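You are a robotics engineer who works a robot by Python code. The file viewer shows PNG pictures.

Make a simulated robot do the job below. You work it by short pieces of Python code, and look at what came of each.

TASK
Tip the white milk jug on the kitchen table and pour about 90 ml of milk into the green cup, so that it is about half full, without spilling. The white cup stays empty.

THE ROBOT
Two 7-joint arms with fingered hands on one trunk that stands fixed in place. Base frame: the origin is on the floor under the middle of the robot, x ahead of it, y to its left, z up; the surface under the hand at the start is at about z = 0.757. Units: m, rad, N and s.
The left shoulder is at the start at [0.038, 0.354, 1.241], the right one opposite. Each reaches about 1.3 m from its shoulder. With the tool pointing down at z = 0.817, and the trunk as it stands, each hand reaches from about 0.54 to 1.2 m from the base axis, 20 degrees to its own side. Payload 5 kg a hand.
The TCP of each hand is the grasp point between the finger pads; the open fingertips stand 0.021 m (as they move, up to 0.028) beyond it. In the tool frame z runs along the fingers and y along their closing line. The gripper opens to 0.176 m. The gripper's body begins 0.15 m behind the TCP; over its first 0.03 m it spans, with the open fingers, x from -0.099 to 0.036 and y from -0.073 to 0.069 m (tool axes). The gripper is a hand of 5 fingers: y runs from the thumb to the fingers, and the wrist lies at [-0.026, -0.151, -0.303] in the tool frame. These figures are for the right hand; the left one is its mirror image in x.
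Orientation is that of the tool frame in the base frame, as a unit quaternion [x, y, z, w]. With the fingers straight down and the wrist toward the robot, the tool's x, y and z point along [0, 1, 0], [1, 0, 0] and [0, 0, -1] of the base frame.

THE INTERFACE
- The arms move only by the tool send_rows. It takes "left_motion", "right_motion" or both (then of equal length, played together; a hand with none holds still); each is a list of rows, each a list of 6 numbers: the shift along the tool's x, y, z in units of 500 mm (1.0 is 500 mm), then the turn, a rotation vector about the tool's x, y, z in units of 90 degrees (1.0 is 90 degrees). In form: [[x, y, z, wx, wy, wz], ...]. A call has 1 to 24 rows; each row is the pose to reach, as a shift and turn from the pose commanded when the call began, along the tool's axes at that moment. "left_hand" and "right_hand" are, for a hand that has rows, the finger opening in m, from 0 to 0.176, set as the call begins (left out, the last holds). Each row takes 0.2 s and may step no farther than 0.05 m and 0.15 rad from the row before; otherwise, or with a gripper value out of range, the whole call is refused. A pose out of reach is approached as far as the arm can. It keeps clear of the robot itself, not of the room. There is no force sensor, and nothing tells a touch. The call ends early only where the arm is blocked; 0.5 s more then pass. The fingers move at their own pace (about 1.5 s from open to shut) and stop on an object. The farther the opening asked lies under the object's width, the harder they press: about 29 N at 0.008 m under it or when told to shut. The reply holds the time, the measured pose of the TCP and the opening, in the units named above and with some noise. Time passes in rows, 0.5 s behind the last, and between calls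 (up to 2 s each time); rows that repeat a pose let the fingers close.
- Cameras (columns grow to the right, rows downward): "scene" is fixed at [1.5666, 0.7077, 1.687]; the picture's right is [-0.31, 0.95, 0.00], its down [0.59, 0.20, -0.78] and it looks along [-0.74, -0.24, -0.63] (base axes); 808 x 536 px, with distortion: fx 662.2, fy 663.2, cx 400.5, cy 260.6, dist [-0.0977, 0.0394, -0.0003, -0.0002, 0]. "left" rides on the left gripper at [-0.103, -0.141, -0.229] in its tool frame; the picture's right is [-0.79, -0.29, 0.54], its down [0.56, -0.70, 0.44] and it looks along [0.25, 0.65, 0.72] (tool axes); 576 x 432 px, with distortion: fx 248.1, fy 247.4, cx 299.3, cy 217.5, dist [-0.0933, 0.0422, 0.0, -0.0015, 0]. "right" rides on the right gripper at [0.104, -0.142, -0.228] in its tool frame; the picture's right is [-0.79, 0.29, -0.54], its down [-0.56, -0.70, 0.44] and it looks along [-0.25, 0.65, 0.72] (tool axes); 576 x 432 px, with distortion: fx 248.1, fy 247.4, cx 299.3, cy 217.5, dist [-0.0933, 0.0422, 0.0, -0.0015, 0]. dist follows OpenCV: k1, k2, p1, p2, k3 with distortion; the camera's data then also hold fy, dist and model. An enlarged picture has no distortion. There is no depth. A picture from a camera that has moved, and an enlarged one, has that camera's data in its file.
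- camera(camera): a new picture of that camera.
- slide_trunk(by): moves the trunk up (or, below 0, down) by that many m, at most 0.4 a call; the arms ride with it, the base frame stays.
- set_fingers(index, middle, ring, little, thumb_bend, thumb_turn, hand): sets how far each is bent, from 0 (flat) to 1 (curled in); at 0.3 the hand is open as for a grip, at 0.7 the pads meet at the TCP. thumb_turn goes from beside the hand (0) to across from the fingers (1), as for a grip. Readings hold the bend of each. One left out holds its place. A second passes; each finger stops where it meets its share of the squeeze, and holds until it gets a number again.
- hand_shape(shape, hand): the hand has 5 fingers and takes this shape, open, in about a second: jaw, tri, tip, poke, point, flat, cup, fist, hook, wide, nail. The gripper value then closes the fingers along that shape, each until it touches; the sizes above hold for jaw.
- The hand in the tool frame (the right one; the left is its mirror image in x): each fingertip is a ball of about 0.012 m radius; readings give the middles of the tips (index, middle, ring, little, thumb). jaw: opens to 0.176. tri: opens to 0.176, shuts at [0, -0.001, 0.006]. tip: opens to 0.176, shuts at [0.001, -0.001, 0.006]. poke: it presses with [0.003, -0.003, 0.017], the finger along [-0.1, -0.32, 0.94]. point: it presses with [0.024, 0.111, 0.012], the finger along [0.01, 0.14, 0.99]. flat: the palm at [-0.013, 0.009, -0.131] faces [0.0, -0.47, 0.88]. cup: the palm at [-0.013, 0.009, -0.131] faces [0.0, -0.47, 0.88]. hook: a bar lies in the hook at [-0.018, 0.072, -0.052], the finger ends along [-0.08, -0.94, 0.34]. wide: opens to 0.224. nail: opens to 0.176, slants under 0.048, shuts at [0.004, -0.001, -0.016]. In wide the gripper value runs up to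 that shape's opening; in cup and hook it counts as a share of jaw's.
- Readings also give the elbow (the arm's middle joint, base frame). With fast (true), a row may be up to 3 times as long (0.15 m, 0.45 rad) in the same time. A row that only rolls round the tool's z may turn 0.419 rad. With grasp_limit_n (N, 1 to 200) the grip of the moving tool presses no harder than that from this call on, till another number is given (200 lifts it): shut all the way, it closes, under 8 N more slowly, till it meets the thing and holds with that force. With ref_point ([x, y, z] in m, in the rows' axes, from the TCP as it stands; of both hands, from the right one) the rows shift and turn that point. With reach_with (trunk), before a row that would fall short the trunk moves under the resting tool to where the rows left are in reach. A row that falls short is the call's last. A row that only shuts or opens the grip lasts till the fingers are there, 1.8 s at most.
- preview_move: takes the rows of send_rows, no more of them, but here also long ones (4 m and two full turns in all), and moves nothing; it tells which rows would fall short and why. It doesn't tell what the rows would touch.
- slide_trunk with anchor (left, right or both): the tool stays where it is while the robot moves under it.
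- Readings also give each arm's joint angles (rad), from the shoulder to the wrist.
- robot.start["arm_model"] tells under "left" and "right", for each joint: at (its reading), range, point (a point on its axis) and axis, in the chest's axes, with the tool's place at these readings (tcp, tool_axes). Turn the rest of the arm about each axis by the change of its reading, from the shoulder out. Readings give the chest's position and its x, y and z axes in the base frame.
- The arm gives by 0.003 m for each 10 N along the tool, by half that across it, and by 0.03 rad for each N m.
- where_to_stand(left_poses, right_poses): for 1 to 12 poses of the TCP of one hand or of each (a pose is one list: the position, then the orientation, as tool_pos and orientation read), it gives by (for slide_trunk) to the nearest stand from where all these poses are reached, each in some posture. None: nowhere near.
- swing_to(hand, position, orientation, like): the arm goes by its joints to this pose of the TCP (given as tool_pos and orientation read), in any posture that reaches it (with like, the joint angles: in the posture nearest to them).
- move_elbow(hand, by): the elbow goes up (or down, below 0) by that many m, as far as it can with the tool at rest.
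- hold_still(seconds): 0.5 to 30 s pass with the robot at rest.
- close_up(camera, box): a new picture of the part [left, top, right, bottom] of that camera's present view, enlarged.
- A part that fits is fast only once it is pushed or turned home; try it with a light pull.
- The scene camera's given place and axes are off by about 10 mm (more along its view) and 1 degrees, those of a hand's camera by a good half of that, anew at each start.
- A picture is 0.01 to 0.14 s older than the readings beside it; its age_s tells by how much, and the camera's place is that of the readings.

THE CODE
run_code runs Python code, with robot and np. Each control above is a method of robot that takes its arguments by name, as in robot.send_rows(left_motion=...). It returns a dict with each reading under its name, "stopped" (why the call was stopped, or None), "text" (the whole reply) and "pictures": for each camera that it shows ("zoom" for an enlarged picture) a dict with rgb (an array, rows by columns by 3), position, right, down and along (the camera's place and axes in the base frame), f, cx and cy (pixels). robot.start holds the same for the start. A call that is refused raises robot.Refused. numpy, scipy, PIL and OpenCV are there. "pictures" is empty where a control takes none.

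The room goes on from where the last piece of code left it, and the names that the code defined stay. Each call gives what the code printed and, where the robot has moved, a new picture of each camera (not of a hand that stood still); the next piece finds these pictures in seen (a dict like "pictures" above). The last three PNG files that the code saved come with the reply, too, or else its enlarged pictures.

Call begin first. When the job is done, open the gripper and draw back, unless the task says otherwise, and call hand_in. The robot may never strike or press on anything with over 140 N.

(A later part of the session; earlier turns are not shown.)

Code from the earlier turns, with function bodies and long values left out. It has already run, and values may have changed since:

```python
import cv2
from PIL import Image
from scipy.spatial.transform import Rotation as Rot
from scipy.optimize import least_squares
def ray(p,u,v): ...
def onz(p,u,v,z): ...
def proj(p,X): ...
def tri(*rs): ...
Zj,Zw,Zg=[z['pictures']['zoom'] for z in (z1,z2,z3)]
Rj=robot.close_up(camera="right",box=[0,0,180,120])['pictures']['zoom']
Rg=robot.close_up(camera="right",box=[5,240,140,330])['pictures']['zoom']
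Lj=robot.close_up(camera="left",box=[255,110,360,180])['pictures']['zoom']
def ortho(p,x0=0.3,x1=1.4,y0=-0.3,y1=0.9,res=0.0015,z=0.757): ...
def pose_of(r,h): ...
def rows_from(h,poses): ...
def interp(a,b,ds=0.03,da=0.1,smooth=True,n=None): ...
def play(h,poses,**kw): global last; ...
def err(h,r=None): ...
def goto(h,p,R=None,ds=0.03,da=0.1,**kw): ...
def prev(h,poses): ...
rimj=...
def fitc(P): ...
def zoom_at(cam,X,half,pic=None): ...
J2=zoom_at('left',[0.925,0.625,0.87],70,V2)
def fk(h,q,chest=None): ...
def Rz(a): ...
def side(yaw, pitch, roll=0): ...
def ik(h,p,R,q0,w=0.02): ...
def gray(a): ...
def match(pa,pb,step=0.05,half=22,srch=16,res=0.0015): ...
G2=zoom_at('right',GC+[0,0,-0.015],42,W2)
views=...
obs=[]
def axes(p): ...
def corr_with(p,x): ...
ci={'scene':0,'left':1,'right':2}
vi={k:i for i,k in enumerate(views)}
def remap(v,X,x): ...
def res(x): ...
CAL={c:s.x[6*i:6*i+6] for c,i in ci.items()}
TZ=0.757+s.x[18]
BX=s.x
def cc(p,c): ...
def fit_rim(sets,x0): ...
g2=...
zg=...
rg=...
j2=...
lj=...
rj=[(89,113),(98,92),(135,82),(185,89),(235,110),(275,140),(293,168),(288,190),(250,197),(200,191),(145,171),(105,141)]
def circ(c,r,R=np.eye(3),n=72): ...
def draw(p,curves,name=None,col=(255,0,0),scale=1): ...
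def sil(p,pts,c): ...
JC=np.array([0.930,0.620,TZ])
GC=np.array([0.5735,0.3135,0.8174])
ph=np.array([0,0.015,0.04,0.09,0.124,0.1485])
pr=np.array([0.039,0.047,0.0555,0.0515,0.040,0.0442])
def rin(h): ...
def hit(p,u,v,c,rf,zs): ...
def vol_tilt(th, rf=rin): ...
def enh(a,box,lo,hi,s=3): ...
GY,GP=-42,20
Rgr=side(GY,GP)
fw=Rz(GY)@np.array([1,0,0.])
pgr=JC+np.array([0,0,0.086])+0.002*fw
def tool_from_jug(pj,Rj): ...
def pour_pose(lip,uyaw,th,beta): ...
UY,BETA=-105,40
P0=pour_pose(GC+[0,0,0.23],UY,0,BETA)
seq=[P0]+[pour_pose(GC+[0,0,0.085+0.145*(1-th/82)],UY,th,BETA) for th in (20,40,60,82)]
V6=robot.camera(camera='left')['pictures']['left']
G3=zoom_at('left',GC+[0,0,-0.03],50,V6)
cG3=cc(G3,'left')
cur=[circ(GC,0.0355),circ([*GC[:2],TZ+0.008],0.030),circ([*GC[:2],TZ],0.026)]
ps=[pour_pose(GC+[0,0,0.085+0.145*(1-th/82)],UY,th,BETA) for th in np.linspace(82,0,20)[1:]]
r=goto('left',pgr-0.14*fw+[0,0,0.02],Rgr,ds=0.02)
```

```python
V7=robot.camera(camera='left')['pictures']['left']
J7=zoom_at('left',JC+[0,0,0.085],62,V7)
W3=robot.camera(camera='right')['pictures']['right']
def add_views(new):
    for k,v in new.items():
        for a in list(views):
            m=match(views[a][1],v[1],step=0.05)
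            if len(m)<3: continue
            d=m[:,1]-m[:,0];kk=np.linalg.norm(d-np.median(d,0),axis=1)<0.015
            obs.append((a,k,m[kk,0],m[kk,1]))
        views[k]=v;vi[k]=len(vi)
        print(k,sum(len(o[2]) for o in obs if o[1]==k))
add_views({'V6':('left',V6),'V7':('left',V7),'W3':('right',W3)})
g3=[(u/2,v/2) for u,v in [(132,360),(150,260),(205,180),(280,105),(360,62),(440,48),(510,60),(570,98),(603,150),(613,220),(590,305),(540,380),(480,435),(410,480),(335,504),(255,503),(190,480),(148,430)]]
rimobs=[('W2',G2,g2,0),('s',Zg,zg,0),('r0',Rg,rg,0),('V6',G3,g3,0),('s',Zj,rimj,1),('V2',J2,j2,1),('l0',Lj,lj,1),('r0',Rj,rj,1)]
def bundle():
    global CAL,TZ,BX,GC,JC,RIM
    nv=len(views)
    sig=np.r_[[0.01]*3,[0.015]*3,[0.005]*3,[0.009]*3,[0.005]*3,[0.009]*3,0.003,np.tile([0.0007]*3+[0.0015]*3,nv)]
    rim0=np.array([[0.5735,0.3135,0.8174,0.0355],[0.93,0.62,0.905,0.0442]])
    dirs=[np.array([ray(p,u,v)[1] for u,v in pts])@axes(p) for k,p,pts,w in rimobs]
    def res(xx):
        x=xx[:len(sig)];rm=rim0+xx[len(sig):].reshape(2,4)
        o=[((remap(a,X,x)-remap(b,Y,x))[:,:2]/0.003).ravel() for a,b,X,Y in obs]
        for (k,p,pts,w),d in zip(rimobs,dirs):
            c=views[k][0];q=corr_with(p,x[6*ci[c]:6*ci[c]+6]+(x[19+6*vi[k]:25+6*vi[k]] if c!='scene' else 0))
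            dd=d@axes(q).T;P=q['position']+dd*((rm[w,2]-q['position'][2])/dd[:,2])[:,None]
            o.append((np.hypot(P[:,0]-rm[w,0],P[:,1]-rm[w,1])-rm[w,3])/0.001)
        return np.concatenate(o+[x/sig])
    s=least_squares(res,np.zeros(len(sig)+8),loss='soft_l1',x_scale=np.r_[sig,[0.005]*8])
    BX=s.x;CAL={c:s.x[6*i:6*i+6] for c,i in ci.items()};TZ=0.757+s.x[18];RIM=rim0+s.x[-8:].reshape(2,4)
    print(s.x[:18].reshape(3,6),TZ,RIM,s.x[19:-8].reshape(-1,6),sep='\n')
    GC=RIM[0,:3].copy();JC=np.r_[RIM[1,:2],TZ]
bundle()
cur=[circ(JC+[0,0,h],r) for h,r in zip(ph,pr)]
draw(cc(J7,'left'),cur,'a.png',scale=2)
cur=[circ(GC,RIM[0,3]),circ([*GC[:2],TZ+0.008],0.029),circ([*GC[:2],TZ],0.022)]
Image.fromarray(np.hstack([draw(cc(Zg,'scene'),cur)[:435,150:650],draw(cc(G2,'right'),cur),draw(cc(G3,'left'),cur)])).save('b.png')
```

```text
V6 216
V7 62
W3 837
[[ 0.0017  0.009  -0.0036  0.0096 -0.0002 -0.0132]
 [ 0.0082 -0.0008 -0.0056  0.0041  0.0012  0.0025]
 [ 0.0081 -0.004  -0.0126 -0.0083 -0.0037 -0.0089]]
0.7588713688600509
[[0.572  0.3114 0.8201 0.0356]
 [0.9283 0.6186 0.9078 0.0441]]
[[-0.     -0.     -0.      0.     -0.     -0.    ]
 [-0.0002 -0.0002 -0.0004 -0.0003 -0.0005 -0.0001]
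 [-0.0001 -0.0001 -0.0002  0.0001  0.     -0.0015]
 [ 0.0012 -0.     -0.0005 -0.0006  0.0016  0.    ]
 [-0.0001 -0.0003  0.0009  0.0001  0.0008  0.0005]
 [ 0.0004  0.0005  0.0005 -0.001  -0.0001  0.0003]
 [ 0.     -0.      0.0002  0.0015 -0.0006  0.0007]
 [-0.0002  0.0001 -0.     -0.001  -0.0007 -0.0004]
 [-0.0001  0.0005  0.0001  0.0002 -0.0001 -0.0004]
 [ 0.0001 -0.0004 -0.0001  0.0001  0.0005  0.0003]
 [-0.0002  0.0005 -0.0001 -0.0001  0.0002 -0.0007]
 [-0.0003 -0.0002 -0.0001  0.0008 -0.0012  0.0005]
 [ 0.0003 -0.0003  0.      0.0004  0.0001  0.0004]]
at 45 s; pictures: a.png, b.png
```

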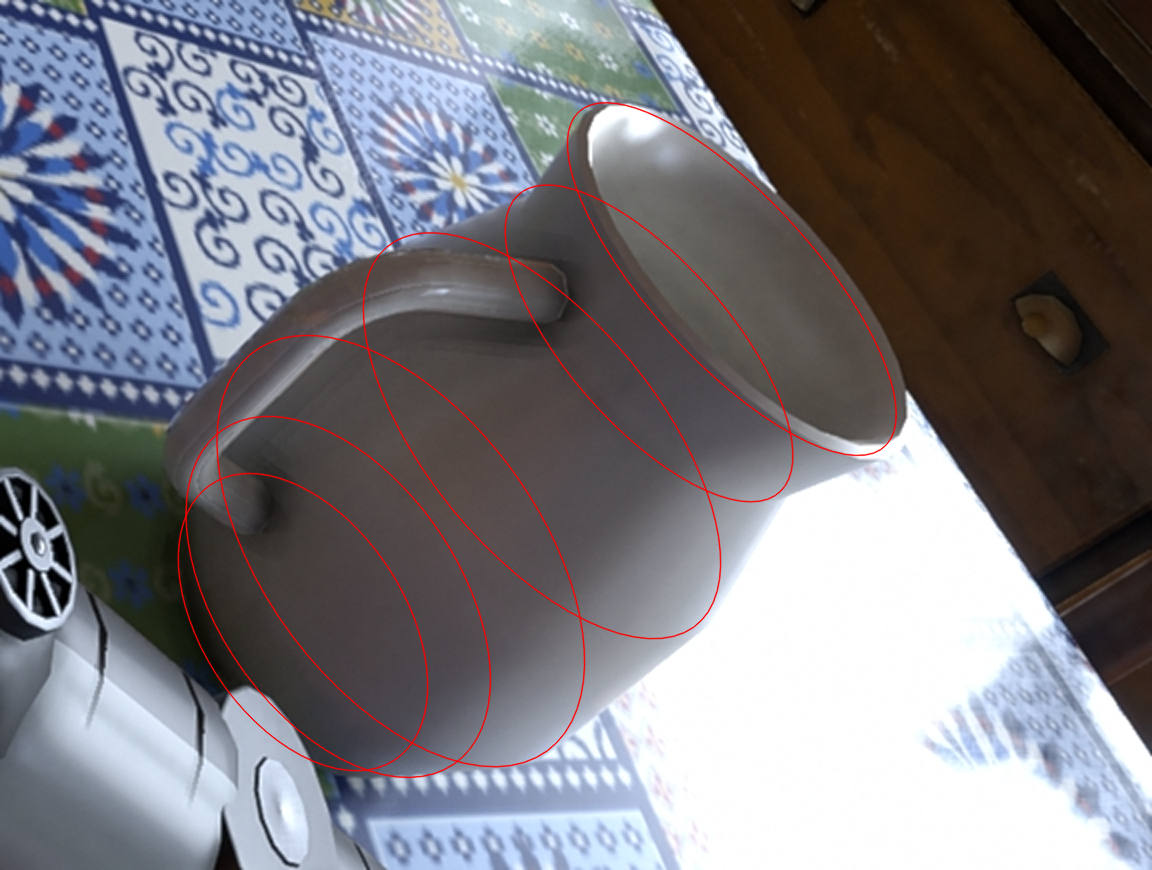

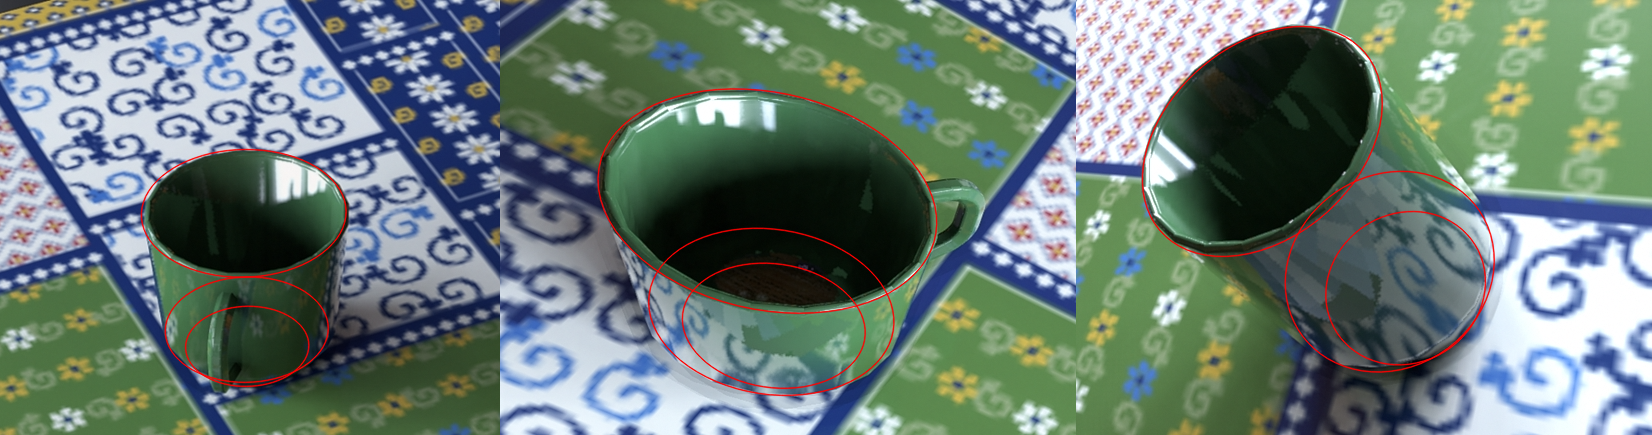

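```python
pgr=JC+np.array([0,0,0.086])+0.003*fw
r=goto('left',pgr-0.06*fw+[0,0,0.006],Rgr,ds=0.015)
r=goto('left',pgr,Rgr,ds=0.012)
print(r['left_fingertips'])
z=zoom_at('scene',JC+[-0.03,0.02,0.08],90)
z=zoom_at('right',JC+[-0.03,0.02,0.06],50)
```

```text
left at [0.885, 0.6568, 0.8527] err [-0.001   0.      0.0018] [ 0.1663  0.1029 -0.2677] elbow [0.1404, 0.725, 1.1432] q [0.274, 0.869, -0.571, 1.173, 0.78, 0.154, 1.546] t 46.6
left at [0.9301, 0.6161, 0.8469] err [-0.0004 -0.0005  0.002 ] [ 0.2466 -0.0284 -0.0339] elbow [0.1741, 0.6905, 1.1234] q [0.353, 0.773, -0.571, 1.112, 0.752, 0.106, 1.503] t 48.8
[[-0.0113, 0.1002, 0.0061], [0.0188, 0.1004, 0.007], [0.0481, 0.1007, 0.0], [0.0748, 0.0978, -0.0318], [0.0012, -0.1011, 0.0037]]
at 49 s; pictures: scene, left, 053_zoom.png, 055_zoom.png
```

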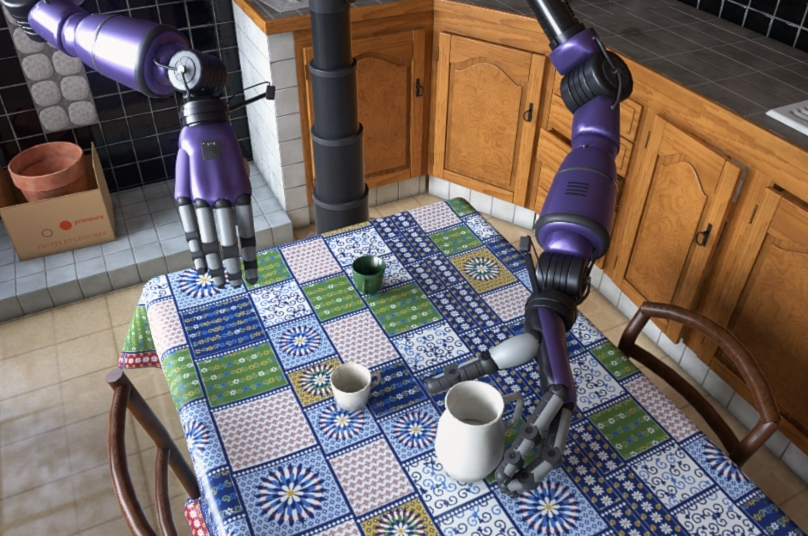

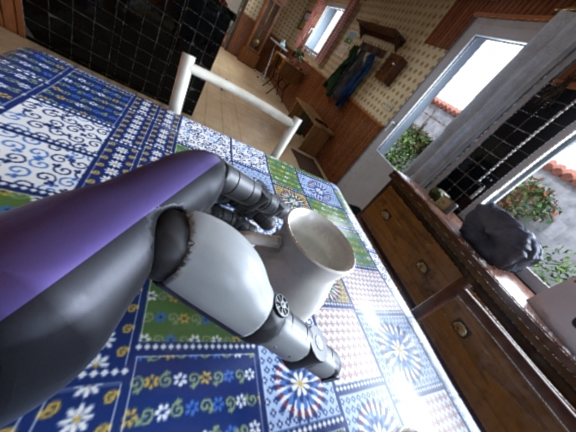

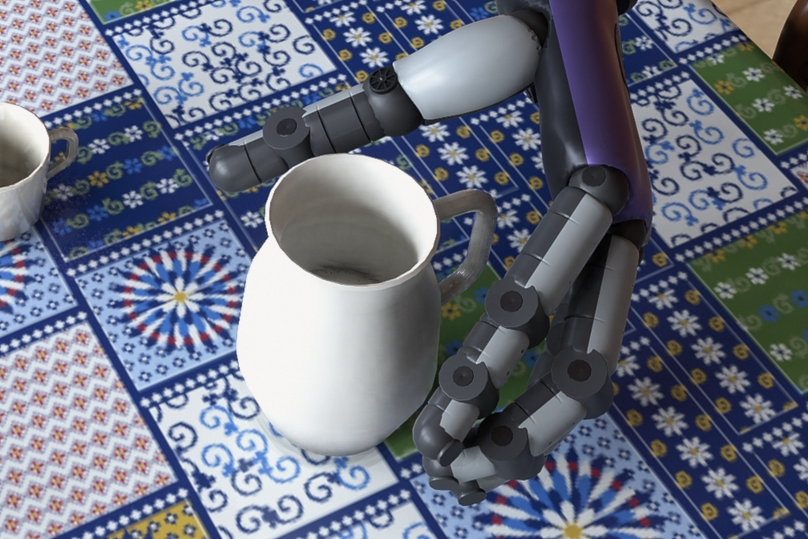

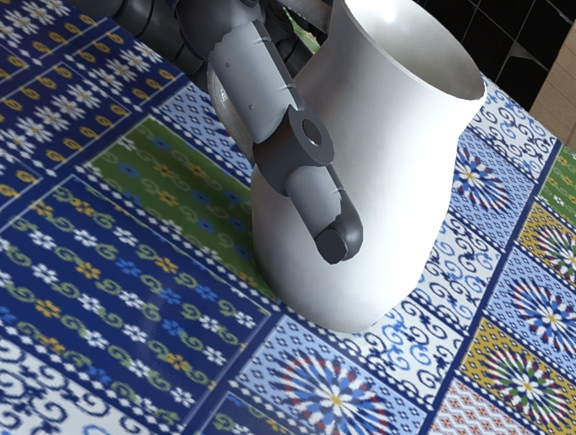

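```python
pgr=pgr+[0,0,-0.003]
r=play('left',[(pgr,Rgr)]*4,left_hand=0.125)
def tips(r):
    p,R=pose_of(r,'left');T=p+np.array(r['left_fingertips'])@R.T
    for n,t in zip(['idx','mid','ring','lit','thumb'],T):
        d=Rz(GY).T@(t-JC);print(n,d,'gap',round(np.hypot(d[0],d[1])-0.012-np.interp(d[2],ph,pr),4))
    print(r['left_opening'],r['left_bend'],r['left_fingertips'])
tips(r)
K0=zoom_at('scene',JC+[-0.03,0.02,0.08],90)
K1=zoom_at('left',JC+[0,0,0.11],70)
K2=zoom_at('right',JC+[-0.03,0.02,0.06],50)
```

```text
idx [0.0137 0.0733 0.0933] gap 0.0122
mid [0.0034 0.0773 0.0667] gap 0.012
ring [-0.0128  0.077   0.0417] gap 0.0107
lit [-0.0434  0.0782  0.0255] gap 0.0268
thumb [ 0.0092 -0.0701  0.0856] gap 0.0068
0.1224 [0.42, 0.41, 0.42, 0.42, 0.43, 0.99] [[-0.0098, 0.0724, 0.0073], [0.0187, 0.0763, 0.0068], [0.0478, 0.0759, 0.0002], [0.0735, 0.077, -0.023], [-0.0015, -0.071, 0.0056]]
at 50 s; pictures: scene, left, 059_zoom.png, 061_zoom.png, 063_zoom.png
```

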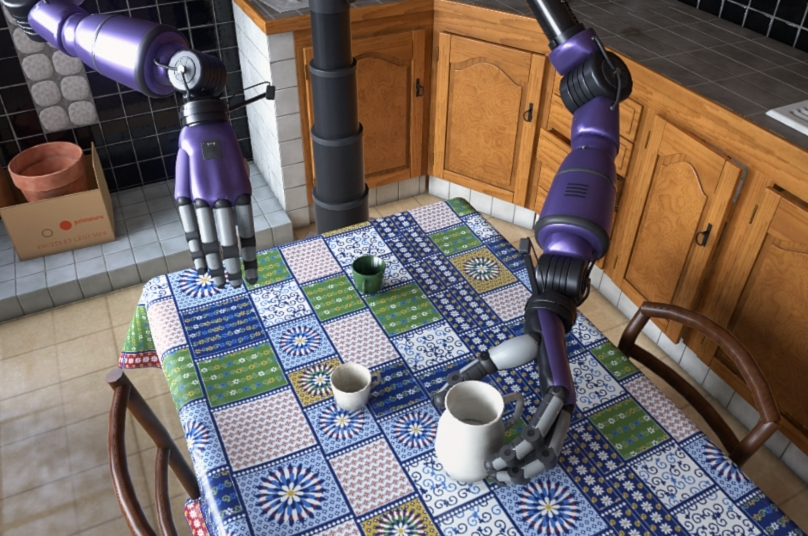

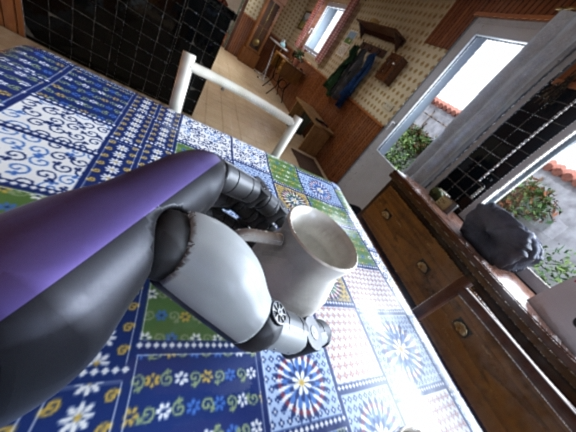

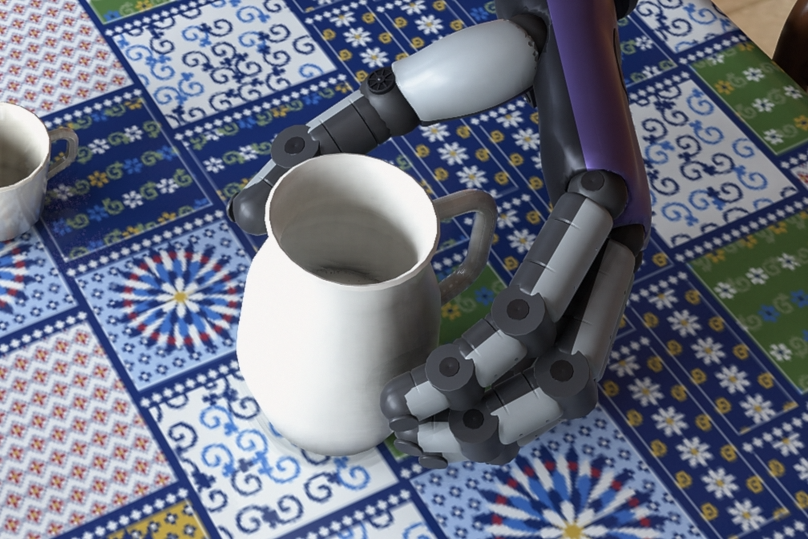

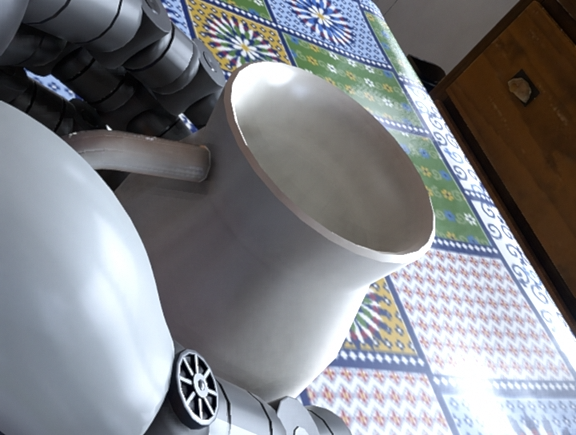

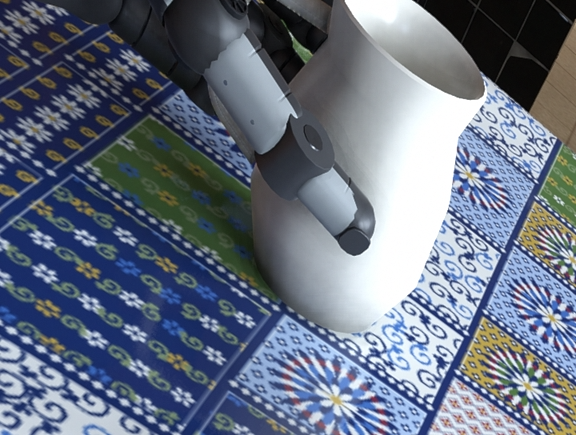

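```python
pgr=pgr+[0,0,-0.003]-0.002*Rgr[:,1]
r=play('left',[(pgr,Rgr)]*2);tips(r)
r=play('left',[(pgr,Rgr)]*3,left_hand=0.112);tips(r)
r=play('left',[(pgr,Rgr)]*6,left_hand=0.088);tips(r);print(err('left'))
rg_=r
K0b=zoom_at('scene',JC+[-0.03,0.02,0.08],90)
K1b=robot.close_up(camera='left',box=[210,180,396,320])['pictures']['zoom']
K2b=zoom_at('right',JC+[-0.03,0.02,0.06],50)
```

```text
idx [0.0136 0.073  0.0893] gap 0.0107
mid [0.0028 0.0727 0.0629] gap 0.0071
ring [-0.0129  0.0737  0.038 ] gap 0.008
lit [-0.0435  0.0748  0.0218] gap 0.0253
thumb [ 0.0082 -0.0776  0.0806] gap 0.0138
0.1271 [0.42, 0.42, 0.42, 0.42, 0.41, 0.99] [[-0.0095, 0.0754, 0.0074], [0.019, 0.075, 0.0063], [0.0478, 0.0759, 0.0002], [0.0735, 0.077, -0.023], [0.0, -0.0752, 0.0052]]
idx [0.0141 0.0658 0.0912] gap 0.0042
mid [0.0033 0.0659 0.0635] gap 0.0003
ring [-0.0128  0.067   0.0386] gap 0.0012
lit [-0.04    0.0636  0.0214] gap 0.0139
thumb [ 0.0087 -0.0716  0.0806] gap 0.0079
0.1131 [0.44, 0.45, 0.45, 0.46, 0.44, 0.99] [[-0.0112, 0.068, 0.0074], [0.0186, 0.068, 0.0068], [0.0475, 0.069, 0.0002], [0.073, 0.0655, -0.0194], [0.0002, -0.0694, 0.0059]]
idx [0.0138 0.0588 0.0904] gap -0.003
mid [0.0036 0.0609 0.0631] gap -0.0046
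ring [-0.0128  0.0632  0.0375] gap -0.0021
lit [-0.0414  0.0585  0.0206] gap 0.0108
thumb [ 0.0077 -0.0613  0.0818] gap -0.0023
0.0927 [0.49, 0.48, 0.47, 0.51, 0.49, 1.0] [[-0.0101, 0.0593, 0.0071], [0.019, 0.0612, 0.007], [0.0487, 0.0633, 0.0004], [0.0744, 0.0584, -0.0205], [-0.0009, -0.0609, 0.0044]]
(array([0.0014, 0.0009, 0.0029]), array([ 0.4568, -0.1091, -0.1477]))
at 55 s; pictures: scene, left, 069_zoom.png, 070_zoom.png, 072_zoom.png
```

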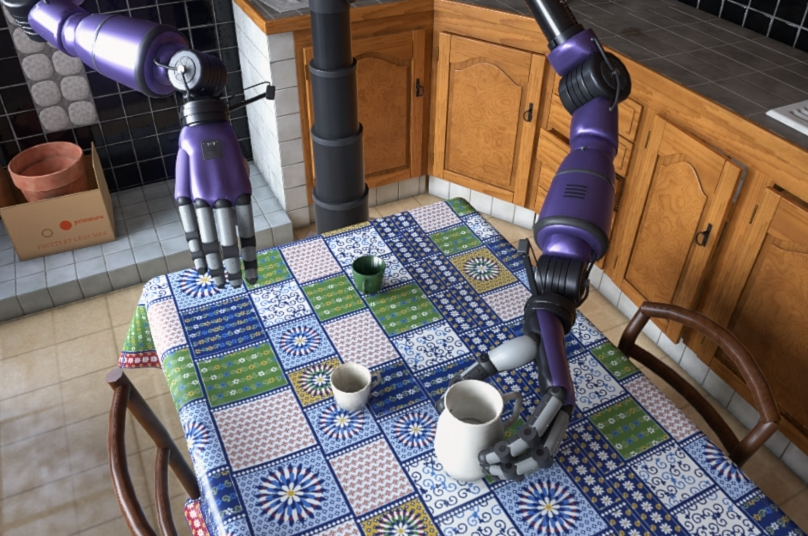

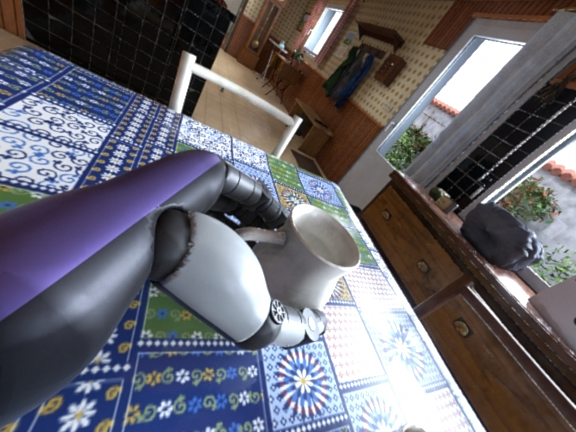

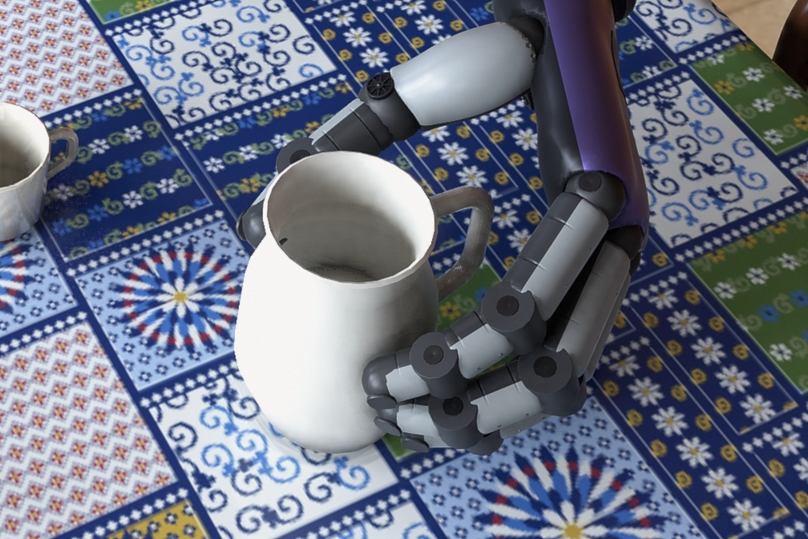

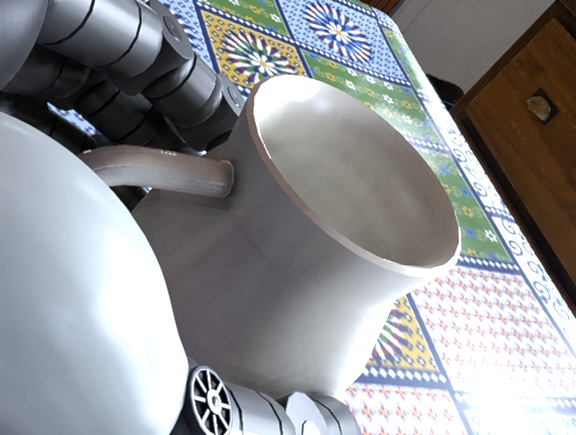

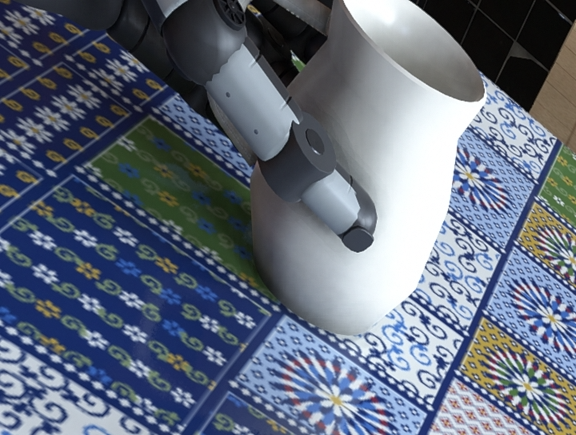

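```python
r=play('left',[(pgr,Rgr)]*4,left_hand=0.080);tips(r);print(err('left'));rg_=r
BOX=[210,180,396,320]
K1c=robot.close_up(camera='left',box=BOX)['pictures']['zoom']
r=goto('left',pgr+[0,0,0.015],Rgr,ds=0.004);print(r['left_opening'],r['left_fingertips'])
r=robot.hold_still(seconds=1.5);last=r
K0d=zoom_at('scene',JC+[-0.03,0.02,0.08],90)
K1d=robot.close_up(camera='left',box=BOX)['pictures']['zoom']
K2d=zoom_at('right',JC+[-0.03,0.02,0.06],50)
def diffim(a,b): 
    a=cv2.cvtColor(a['rgb'],cv2.COLOR_RGB2GRAY);b=cv2.cvtColor(b['rgb'],cv2.COLOR_RGB2GRAY);return np.dstack([a,b,b])
Image.fromarray(diffim(K1c,K1d)).save('a.png');Image.fromarray(K0d['rgb']).save('b.png');Image.fromarray(K2d['rgb']).save('c.png')
```

```text
idx [0.014  0.0585 0.0904] gap -0.0032
mid [0.0038 0.0607 0.0631] gap -0.0049
ring [-0.0123  0.0626  0.0388] gap -0.0033
lit [-0.0412  0.0583  0.0206] gap 0.0105
thumb [ 0.0087 -0.0609  0.082 ] gap -0.0026
0.0922 [0.49, 0.48, 0.48, 0.51, 0.5, 1.0] [[-0.0101, 0.0593, 0.0071], [0.019, 0.0612, 0.007], [0.0474, 0.0629, 0.0003], [0.0744, 0.0584, -0.0205], [-0.0015, -0.0602, 0.0049]]
(array([0.0014, 0.0005, 0.0028]), array([ 0.5445, -0.1428, -0.0864]))
left at [0.9312, 0.6146, 0.8561] err [ 0.002  -0.0005  0.0022] [ 0.0671  0.2113 -0.0589] elbow [0.1682, 0.6882, 1.1214] q [0.335, 0.773, -0.541, 1.14, 0.75, 0.086, 1.491] t 58.0
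0.0922 [[-0.0101, 0.0593, 0.0071], [0.0196, 0.0605, 0.007], [0.0491, 0.0634, -0.0007], [0.0744, 0.0584, -0.0205], [-0.0003, -0.0604, 0.0055]]
at 59 s; pictures: scene, left, a.png, b.png, c.png
```

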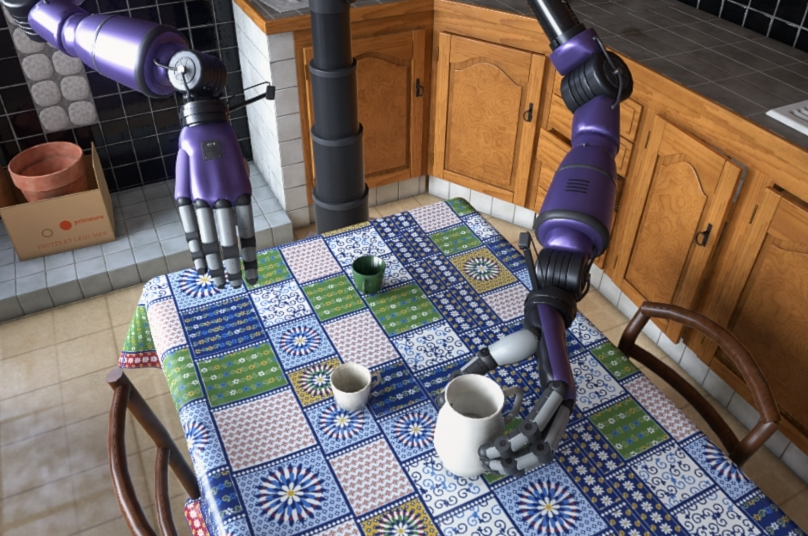

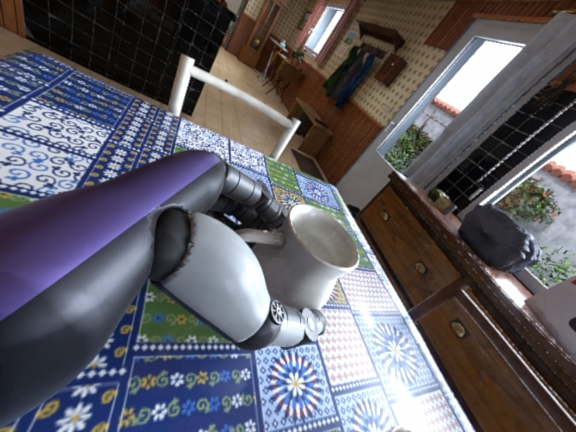

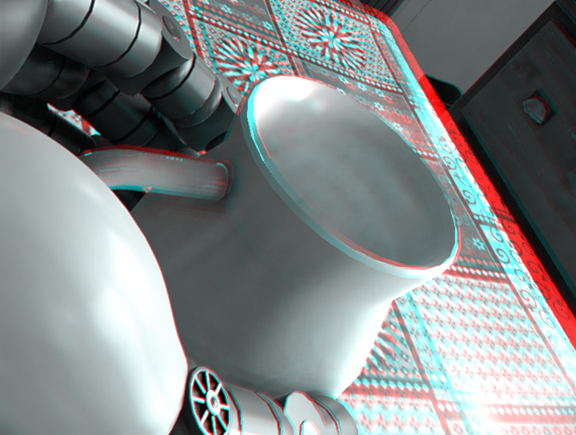

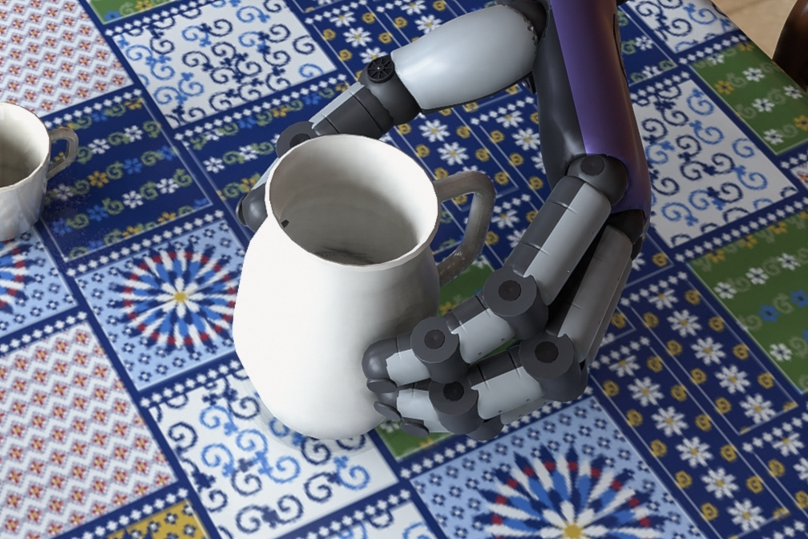

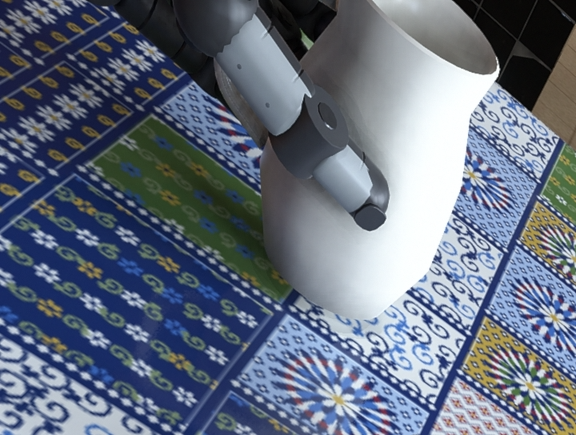

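```python
r=robot.hold_still(seconds=6);last=r
K1e=robot.close_up(camera='left',box=BOX)['pictures']['zoom']
Jt_R=Rgr.T;Jt_p=Rgr.T@(JC+[-0.0005,-0.0008,0]-(pgr+[0.0014,0.0007,0.0028]))
print(Jt_p)
def tilt_here(th,dz):
    ax=Rz(GY-BETA)@np.array([0,1,0.])
    return pgr+[0,0,dz],Rot.from_rotvec(ax*np.radians(th)).as_matrix()@Rgr
r=goto('left',*tilt_here(0,0.04),ds=0.008)
r=goto('left',*tilt_here(40,0.04),da=0.05)
r=robot.hold_still(seconds=3);last=r
K1f=robot.close_up(camera='left',box=BOX)['pictures']['zoom']
print(r['left_opening'],r['left_fingertips'])
Image.fromarray(np.hstack([diffim(K1d,K1e),diffim(K1e,K1f)])).save('a.png')
```

```text
[ 0.079  -0.0004  0.0251]
left at [0.9292, 0.6157, 0.8814] err [-0.      0.0006  0.0025] [0.0935 0.2013 0.0901] elbow [0.1606, 0.6949, 1.1251] q [0.305, 0.784, -0.473, 1.208, 0.745, 0.023, 1.477] t 66.9
left at [0.9307, 0.6124, 0.8808] err [ 0.0015 -0.0027  0.0019] [-0.1861  0.0514 -0.1222] elbow [0.1449, 0.609, 1.051] q [0.211, 0.548, -0.113, 1.436, 0.068, -0.403, 1.148] t 72.1
0.092 [[-0.0095, 0.0587, 0.0074], [0.0189, 0.0605, 0.0074], [0.048, 0.0617, 0.0005], [0.0744, 0.0584, -0.0205], [-0.0011, -0.0597, 0.0049]]
at 75 s; pictures: scene, left, a.png
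```

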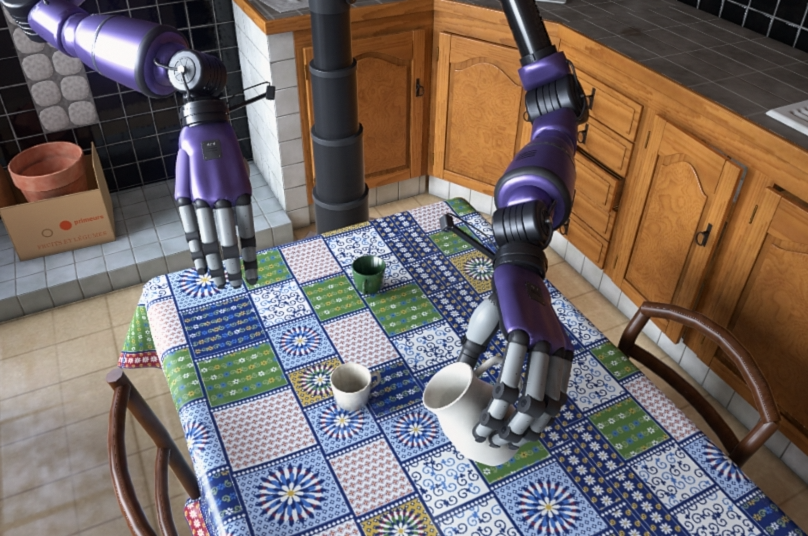

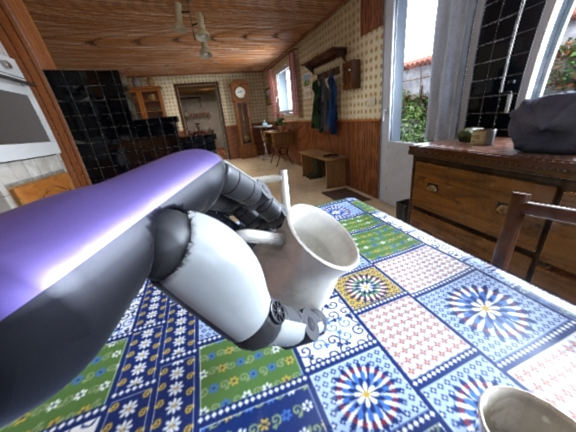

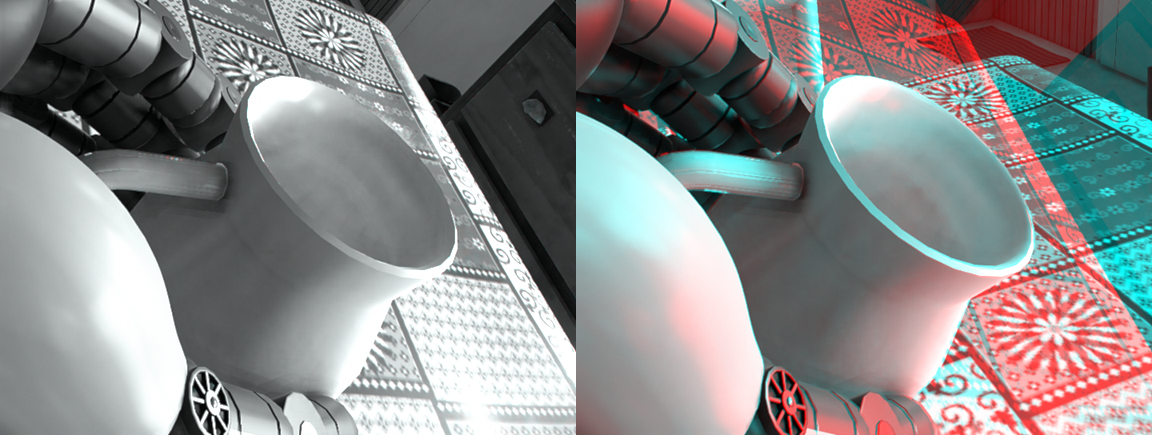

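```python
def jug_from_tool(p,R): return p+R@Jt_p,R@Jt_R
hh=np.linspace(0,0.1485,60)
surf=np.concatenate([circ([0,0,h],np.interp(h,ph,pr)) for h in hh])
from scipy.spatial import cKDTree
cupsurf=np.concatenate([circ(GC-[0,0,d],0.0356-0.1*d) for d in np.linspace(0,0.05,10)])
ct=cKDTree(cupsurf)
def clear(p,R):
    pj,Rj=jug_from_tool(p,R);S=pj+surf@Rj.T
    T=p+np.array([[0,-0.06,0.005],[0,-0.078,-0.02],[0,-0.09,-0.07]])@R.T
    return round(ct.query(S)[0].min(),4),round(S[:,2].min()-TZ,4),round(ct.query(T)[0].min()-0.015,4),round(T[:,2].min()-0.015-TZ,4)
U=Rz(UY)@np.array([1,0,0.])
def lip_at(th):
    dz=np.interp(th,[0,20,40,55,65,72,80],[0.17,0.14,0.085,0.05,0.034,0.026,0.022])
    du=np.interp(th,[0,40,65,80],[-0.05,-0.025,-0.006,-0.006])
    return GC+du*U+[0,0,dz]
def PP(th): return pour_pose(lip_at(th),UY,th,BETA)
for th in (0,10,20,30,40,50,55,60,65,70,74,78,82,86): print(th,clear(*PP(th)),PP(th)[0])
r=goto('left',*tilt_here(0,0.05),da=0.06)
r=goto('left',*tilt_here(0,0.11),ds=0.015)
r=goto('left',*PP(0),ds=0.025)
```

```text
0 (np.float64(0.0291), np.float64(0.0827), np.float64(0.0915), np.float64(0.1488)) [0.5981 0.3994 0.9244]
10 (np.float64(0.0368), np.float64(0.0709), np.float64(0.0794), np.float64(0.1348)) [0.5993 0.4038 0.9177]
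20 (np.float64(0.0436), np.float64(0.0635), np.float64(0.07), np.float64(0.1228)) [0.6001 0.4066 0.9127]
30 (np.float64(0.0418), np.float64(0.0477), np.float64(0.0526), np.float64(0.1002)) [0.6003 0.4076 0.8966]
40 (np.float64(0.0381), np.float64(0.0358), np.float64(0.0398), np.float64(0.0794)) [0.6001 0.4066 0.8817]
50 (np.float64(0.0289), np.float64(0.0314), np.float64(0.0328), np.float64(0.0643)) [0.5989 0.4021 0.8716]
55 (np.float64(0.0238), np.float64(0.0303), np.float64(0.0304), np.float64(0.0573)) [0.598  0.399  0.8667]
60 (np.float64(0.0203), np.float64(0.0335), np.float64(0.0293), np.float64(0.0542)) [0.597  0.3953 0.8655]
65 (np.float64(0.0161), np.float64(0.0363), np.float64(0.028), np.float64(0.0514)) [0.5959 0.3911 0.8642]
70 (np.float64(0.0155), np.float64(0.0412), np.float64(0.0299), np.float64(0.0511)) [0.5956 0.39   0.8652]
74 (np.float64(0.0156), np.float64(0.0456), np.float64(0.0313), np.float64(0.0523)) [0.5953 0.3886 0.8672]
78 (np.float64(0.0167), np.float64(0.0507), np.float64(0.0327), np.float64(0.0549)) [0.5948 0.387  0.8704]
82 (np.float64(0.0183), np.float64(0.057), np.float64(0.0342), np.float64(0.0585)) [0.5943 0.385  0.8744]
86 (np.float64(0.0208), np.float64(0.0645), np.float64(0.036), np.float64(0.0632)) [0.5936 0.3826 0.8792]
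left at [0.9298, 0.6151, 0.8903] err [ 0.0006 -0.      0.0014] [-0.2266  0.1532 -0.104 ] elbow [0.1574, 0.6955, 1.1244] q [0.297, 0.789, -0.457, 1.232, 0.787, 0.002, 1.438] t 79.7
left at [0.9314, 0.6138, 0.951] err [ 0.0022 -0.0013  0.0021] [-0.1054  0.2073 -0.0663] elbow [0.1413, 0.7045, 1.1262] q [0.251, 0.799, -0.323, 1.365, 0.752, -0.138, 1.442] t 81.4
left at [0.598, 0.3984, 0.9261] err [-0.0001 -0.001   0.0017] [ 0.1606 -0.0085 -0.1575] elbow [-0.0667, 0.7689, 1.1898] q [-0.443, 0.981, -0.194, 1.96, 0.749, 0.079, 1.361] t 87.2
at 87 s; pictures: scene, left
```

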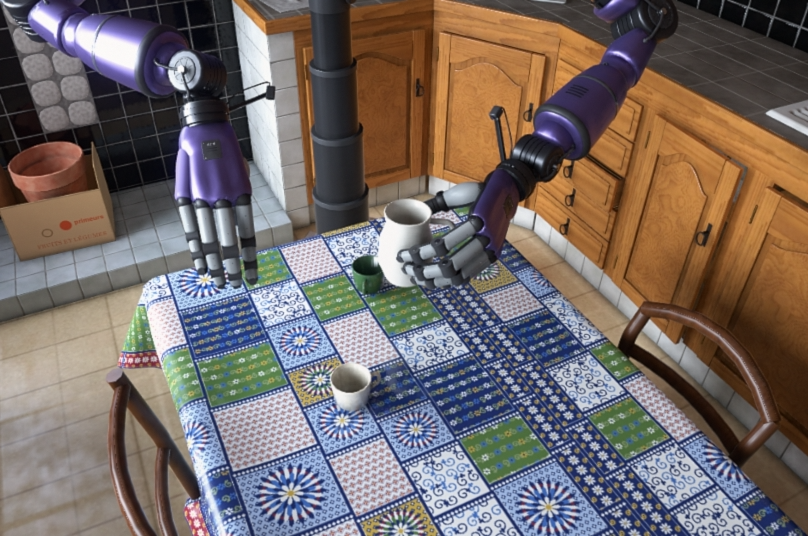

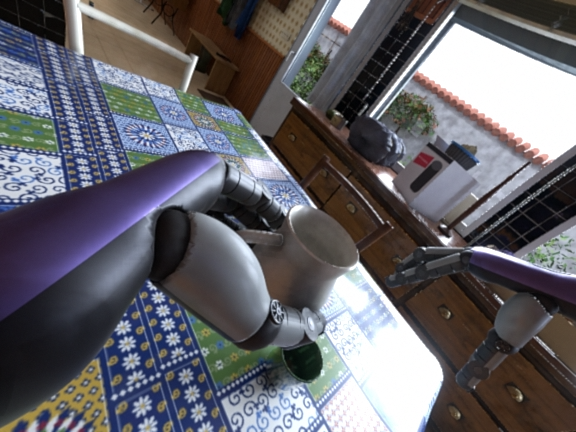

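```python
TH=0
def tilt_to(th,rate=2.5,smooth=True):
    global TH
    n=max(1,int(np.ceil(abs(th-TH)/rate*(1.5 if smooth else 1))))
    s=np.arange(1,n+1)/n
    if smooth: s=s*s*(3-2*s)
    r=play('left',[PP(TH+(th-TH)*k) for k in s]);TH=th
    return r
def actual(r=None):
    pj,Rj=jug_from_tool(*pose_of(r or last,'left'));C=circ(pj+Rj@[0,0,0.1485],0.0442,Rj,360)
    return np.degrees(np.arccos(Rj[2,2])),C[np.argmin(C[:,2])]-GC
def look(overlay=True):
    global last
    a=robot.close_up(camera='scene',box=[310,215,445,305])
    b=robot.close_up(camera='right',box=[45,80,205,200])
    c=robot.close_up(camera='left',box=[260,195,460,345]);last=c if 'left_tool_pos' in c else last
    ps=[cc(x['pictures']['zoom'],n) for x,n in ((a,'scene'),(b,'right'),(c,'left'))]
    pj,Rj=jug_from_tool(*pose_of(last,'left'))
    cur=[circ(pj+Rj@[0,0,h],r,Rj) for h,r in ((0.1485,0.0442),(0.04,0.0555))]+[circ(GC,0.0356)] if overlay else []
    if overlay:
        tha,lip=actual();cur.append(np.array([GC+lip,GC+[lip[0],lip[1],0]]))
    for p,n in zip(ps,'abc'): draw(p,cur,n+'.png',scale=1 if n=='a' else 1.5)
    print('tilt, lip',actual(),'t',last['time_s'])
    return ps
r=tilt_to(58,rate=4);print(err('left'))
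L58=look()
```

```text
(array([ 0.0009, -0.0006,  0.0018]), array([-0.2087,  0.0773,  0.2082]))
tilt, lip (np.float64(57.778455949451896), array([0.0041, 0.0103, 0.0473])) t 92.0
at 92 s; pictures: scene, left, a.png, b.png, c.png
```

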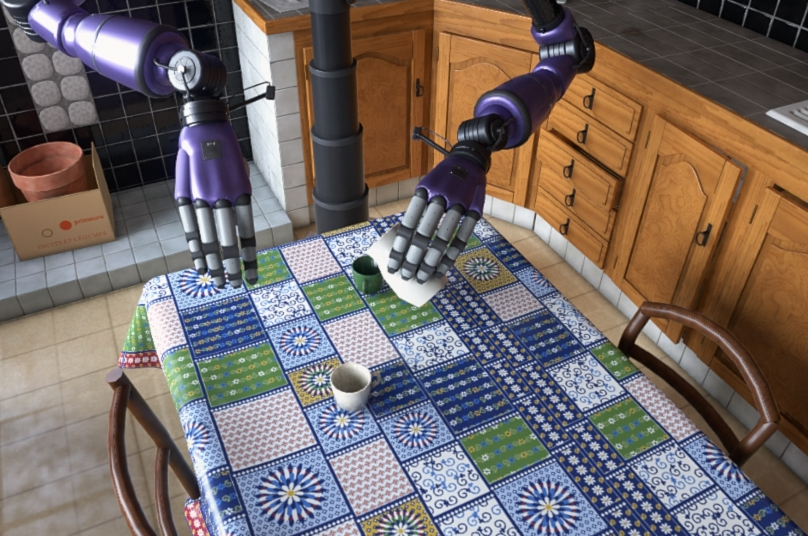

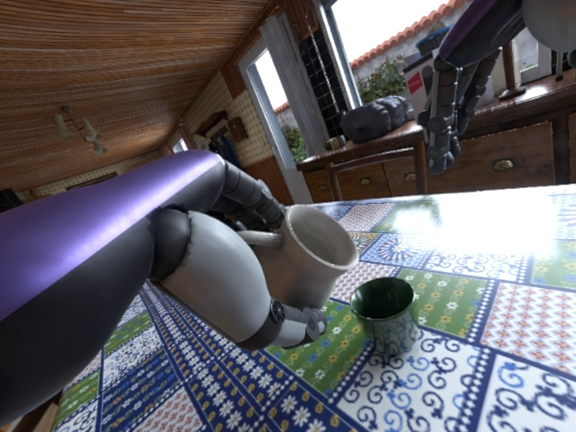

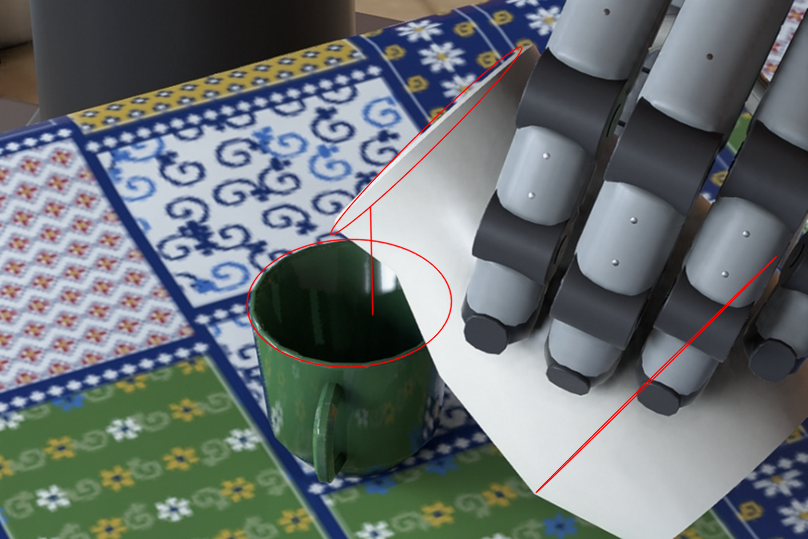

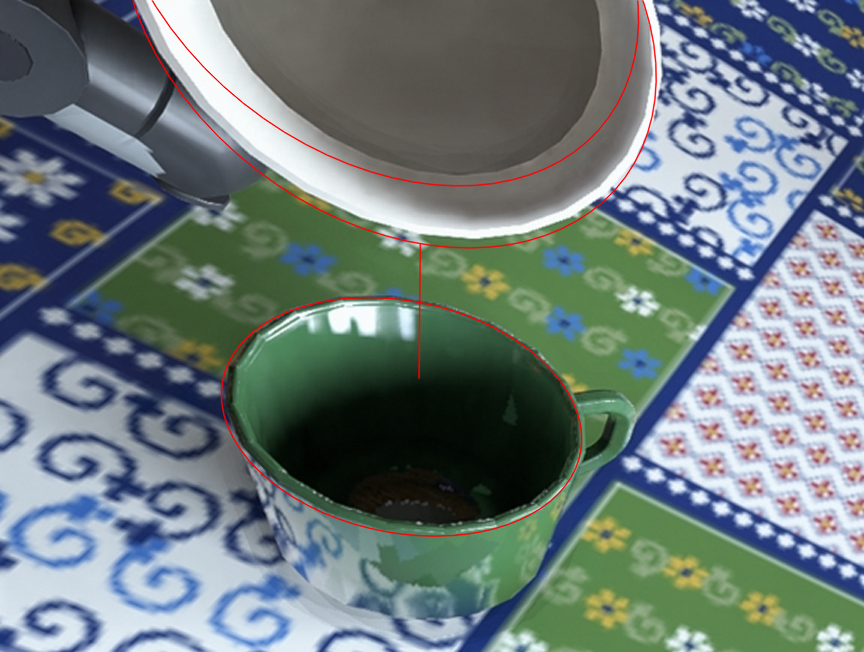

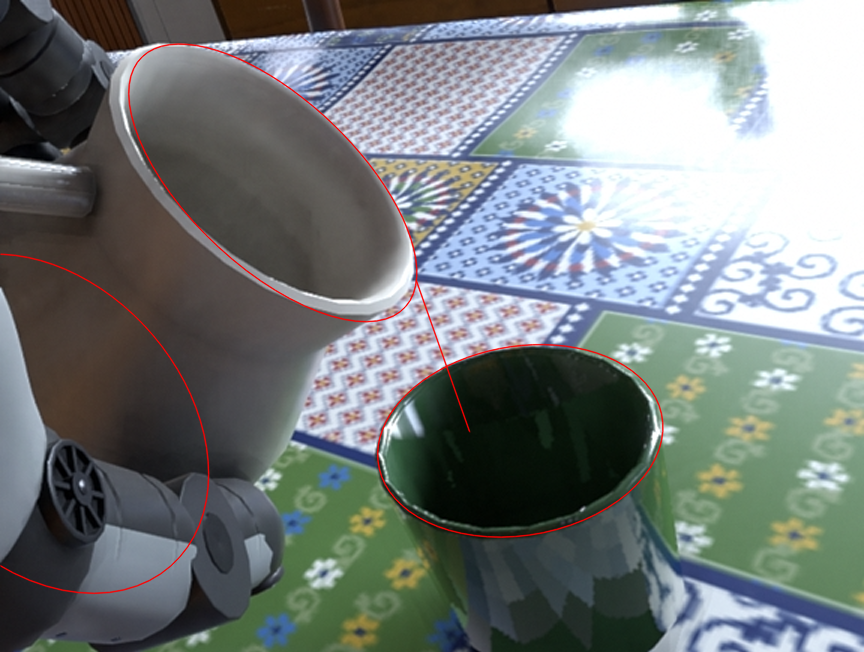

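```python
def lip_at(th):
    dz=np.interp(th,[0,20,40,55,65,72,80],[0.17,0.14,0.085,0.05,0.031,0.022,0.018])
    du=np.interp(th,[0,40,65,80],[-0.05,-0.025,-0.004,-0.004])
    return GC+du*U+[0,0,dz]
r=tilt_to(66,rate=1.0);print(err('left'))
r=robot.hold_still(seconds=1.5);last=r
L66=look(False)
```

```text
(array([ 0.0012, -0.001 ,  0.0005]), array([-0.083 ,  0.1212,  0.1101]))
tilt, lip (np.float64(65.85984313252989), array([0.0018, 0.003 , 0.0306])) t 96.3
at 96 s; pictures: scene, left, a.png, b.png, c.png
```

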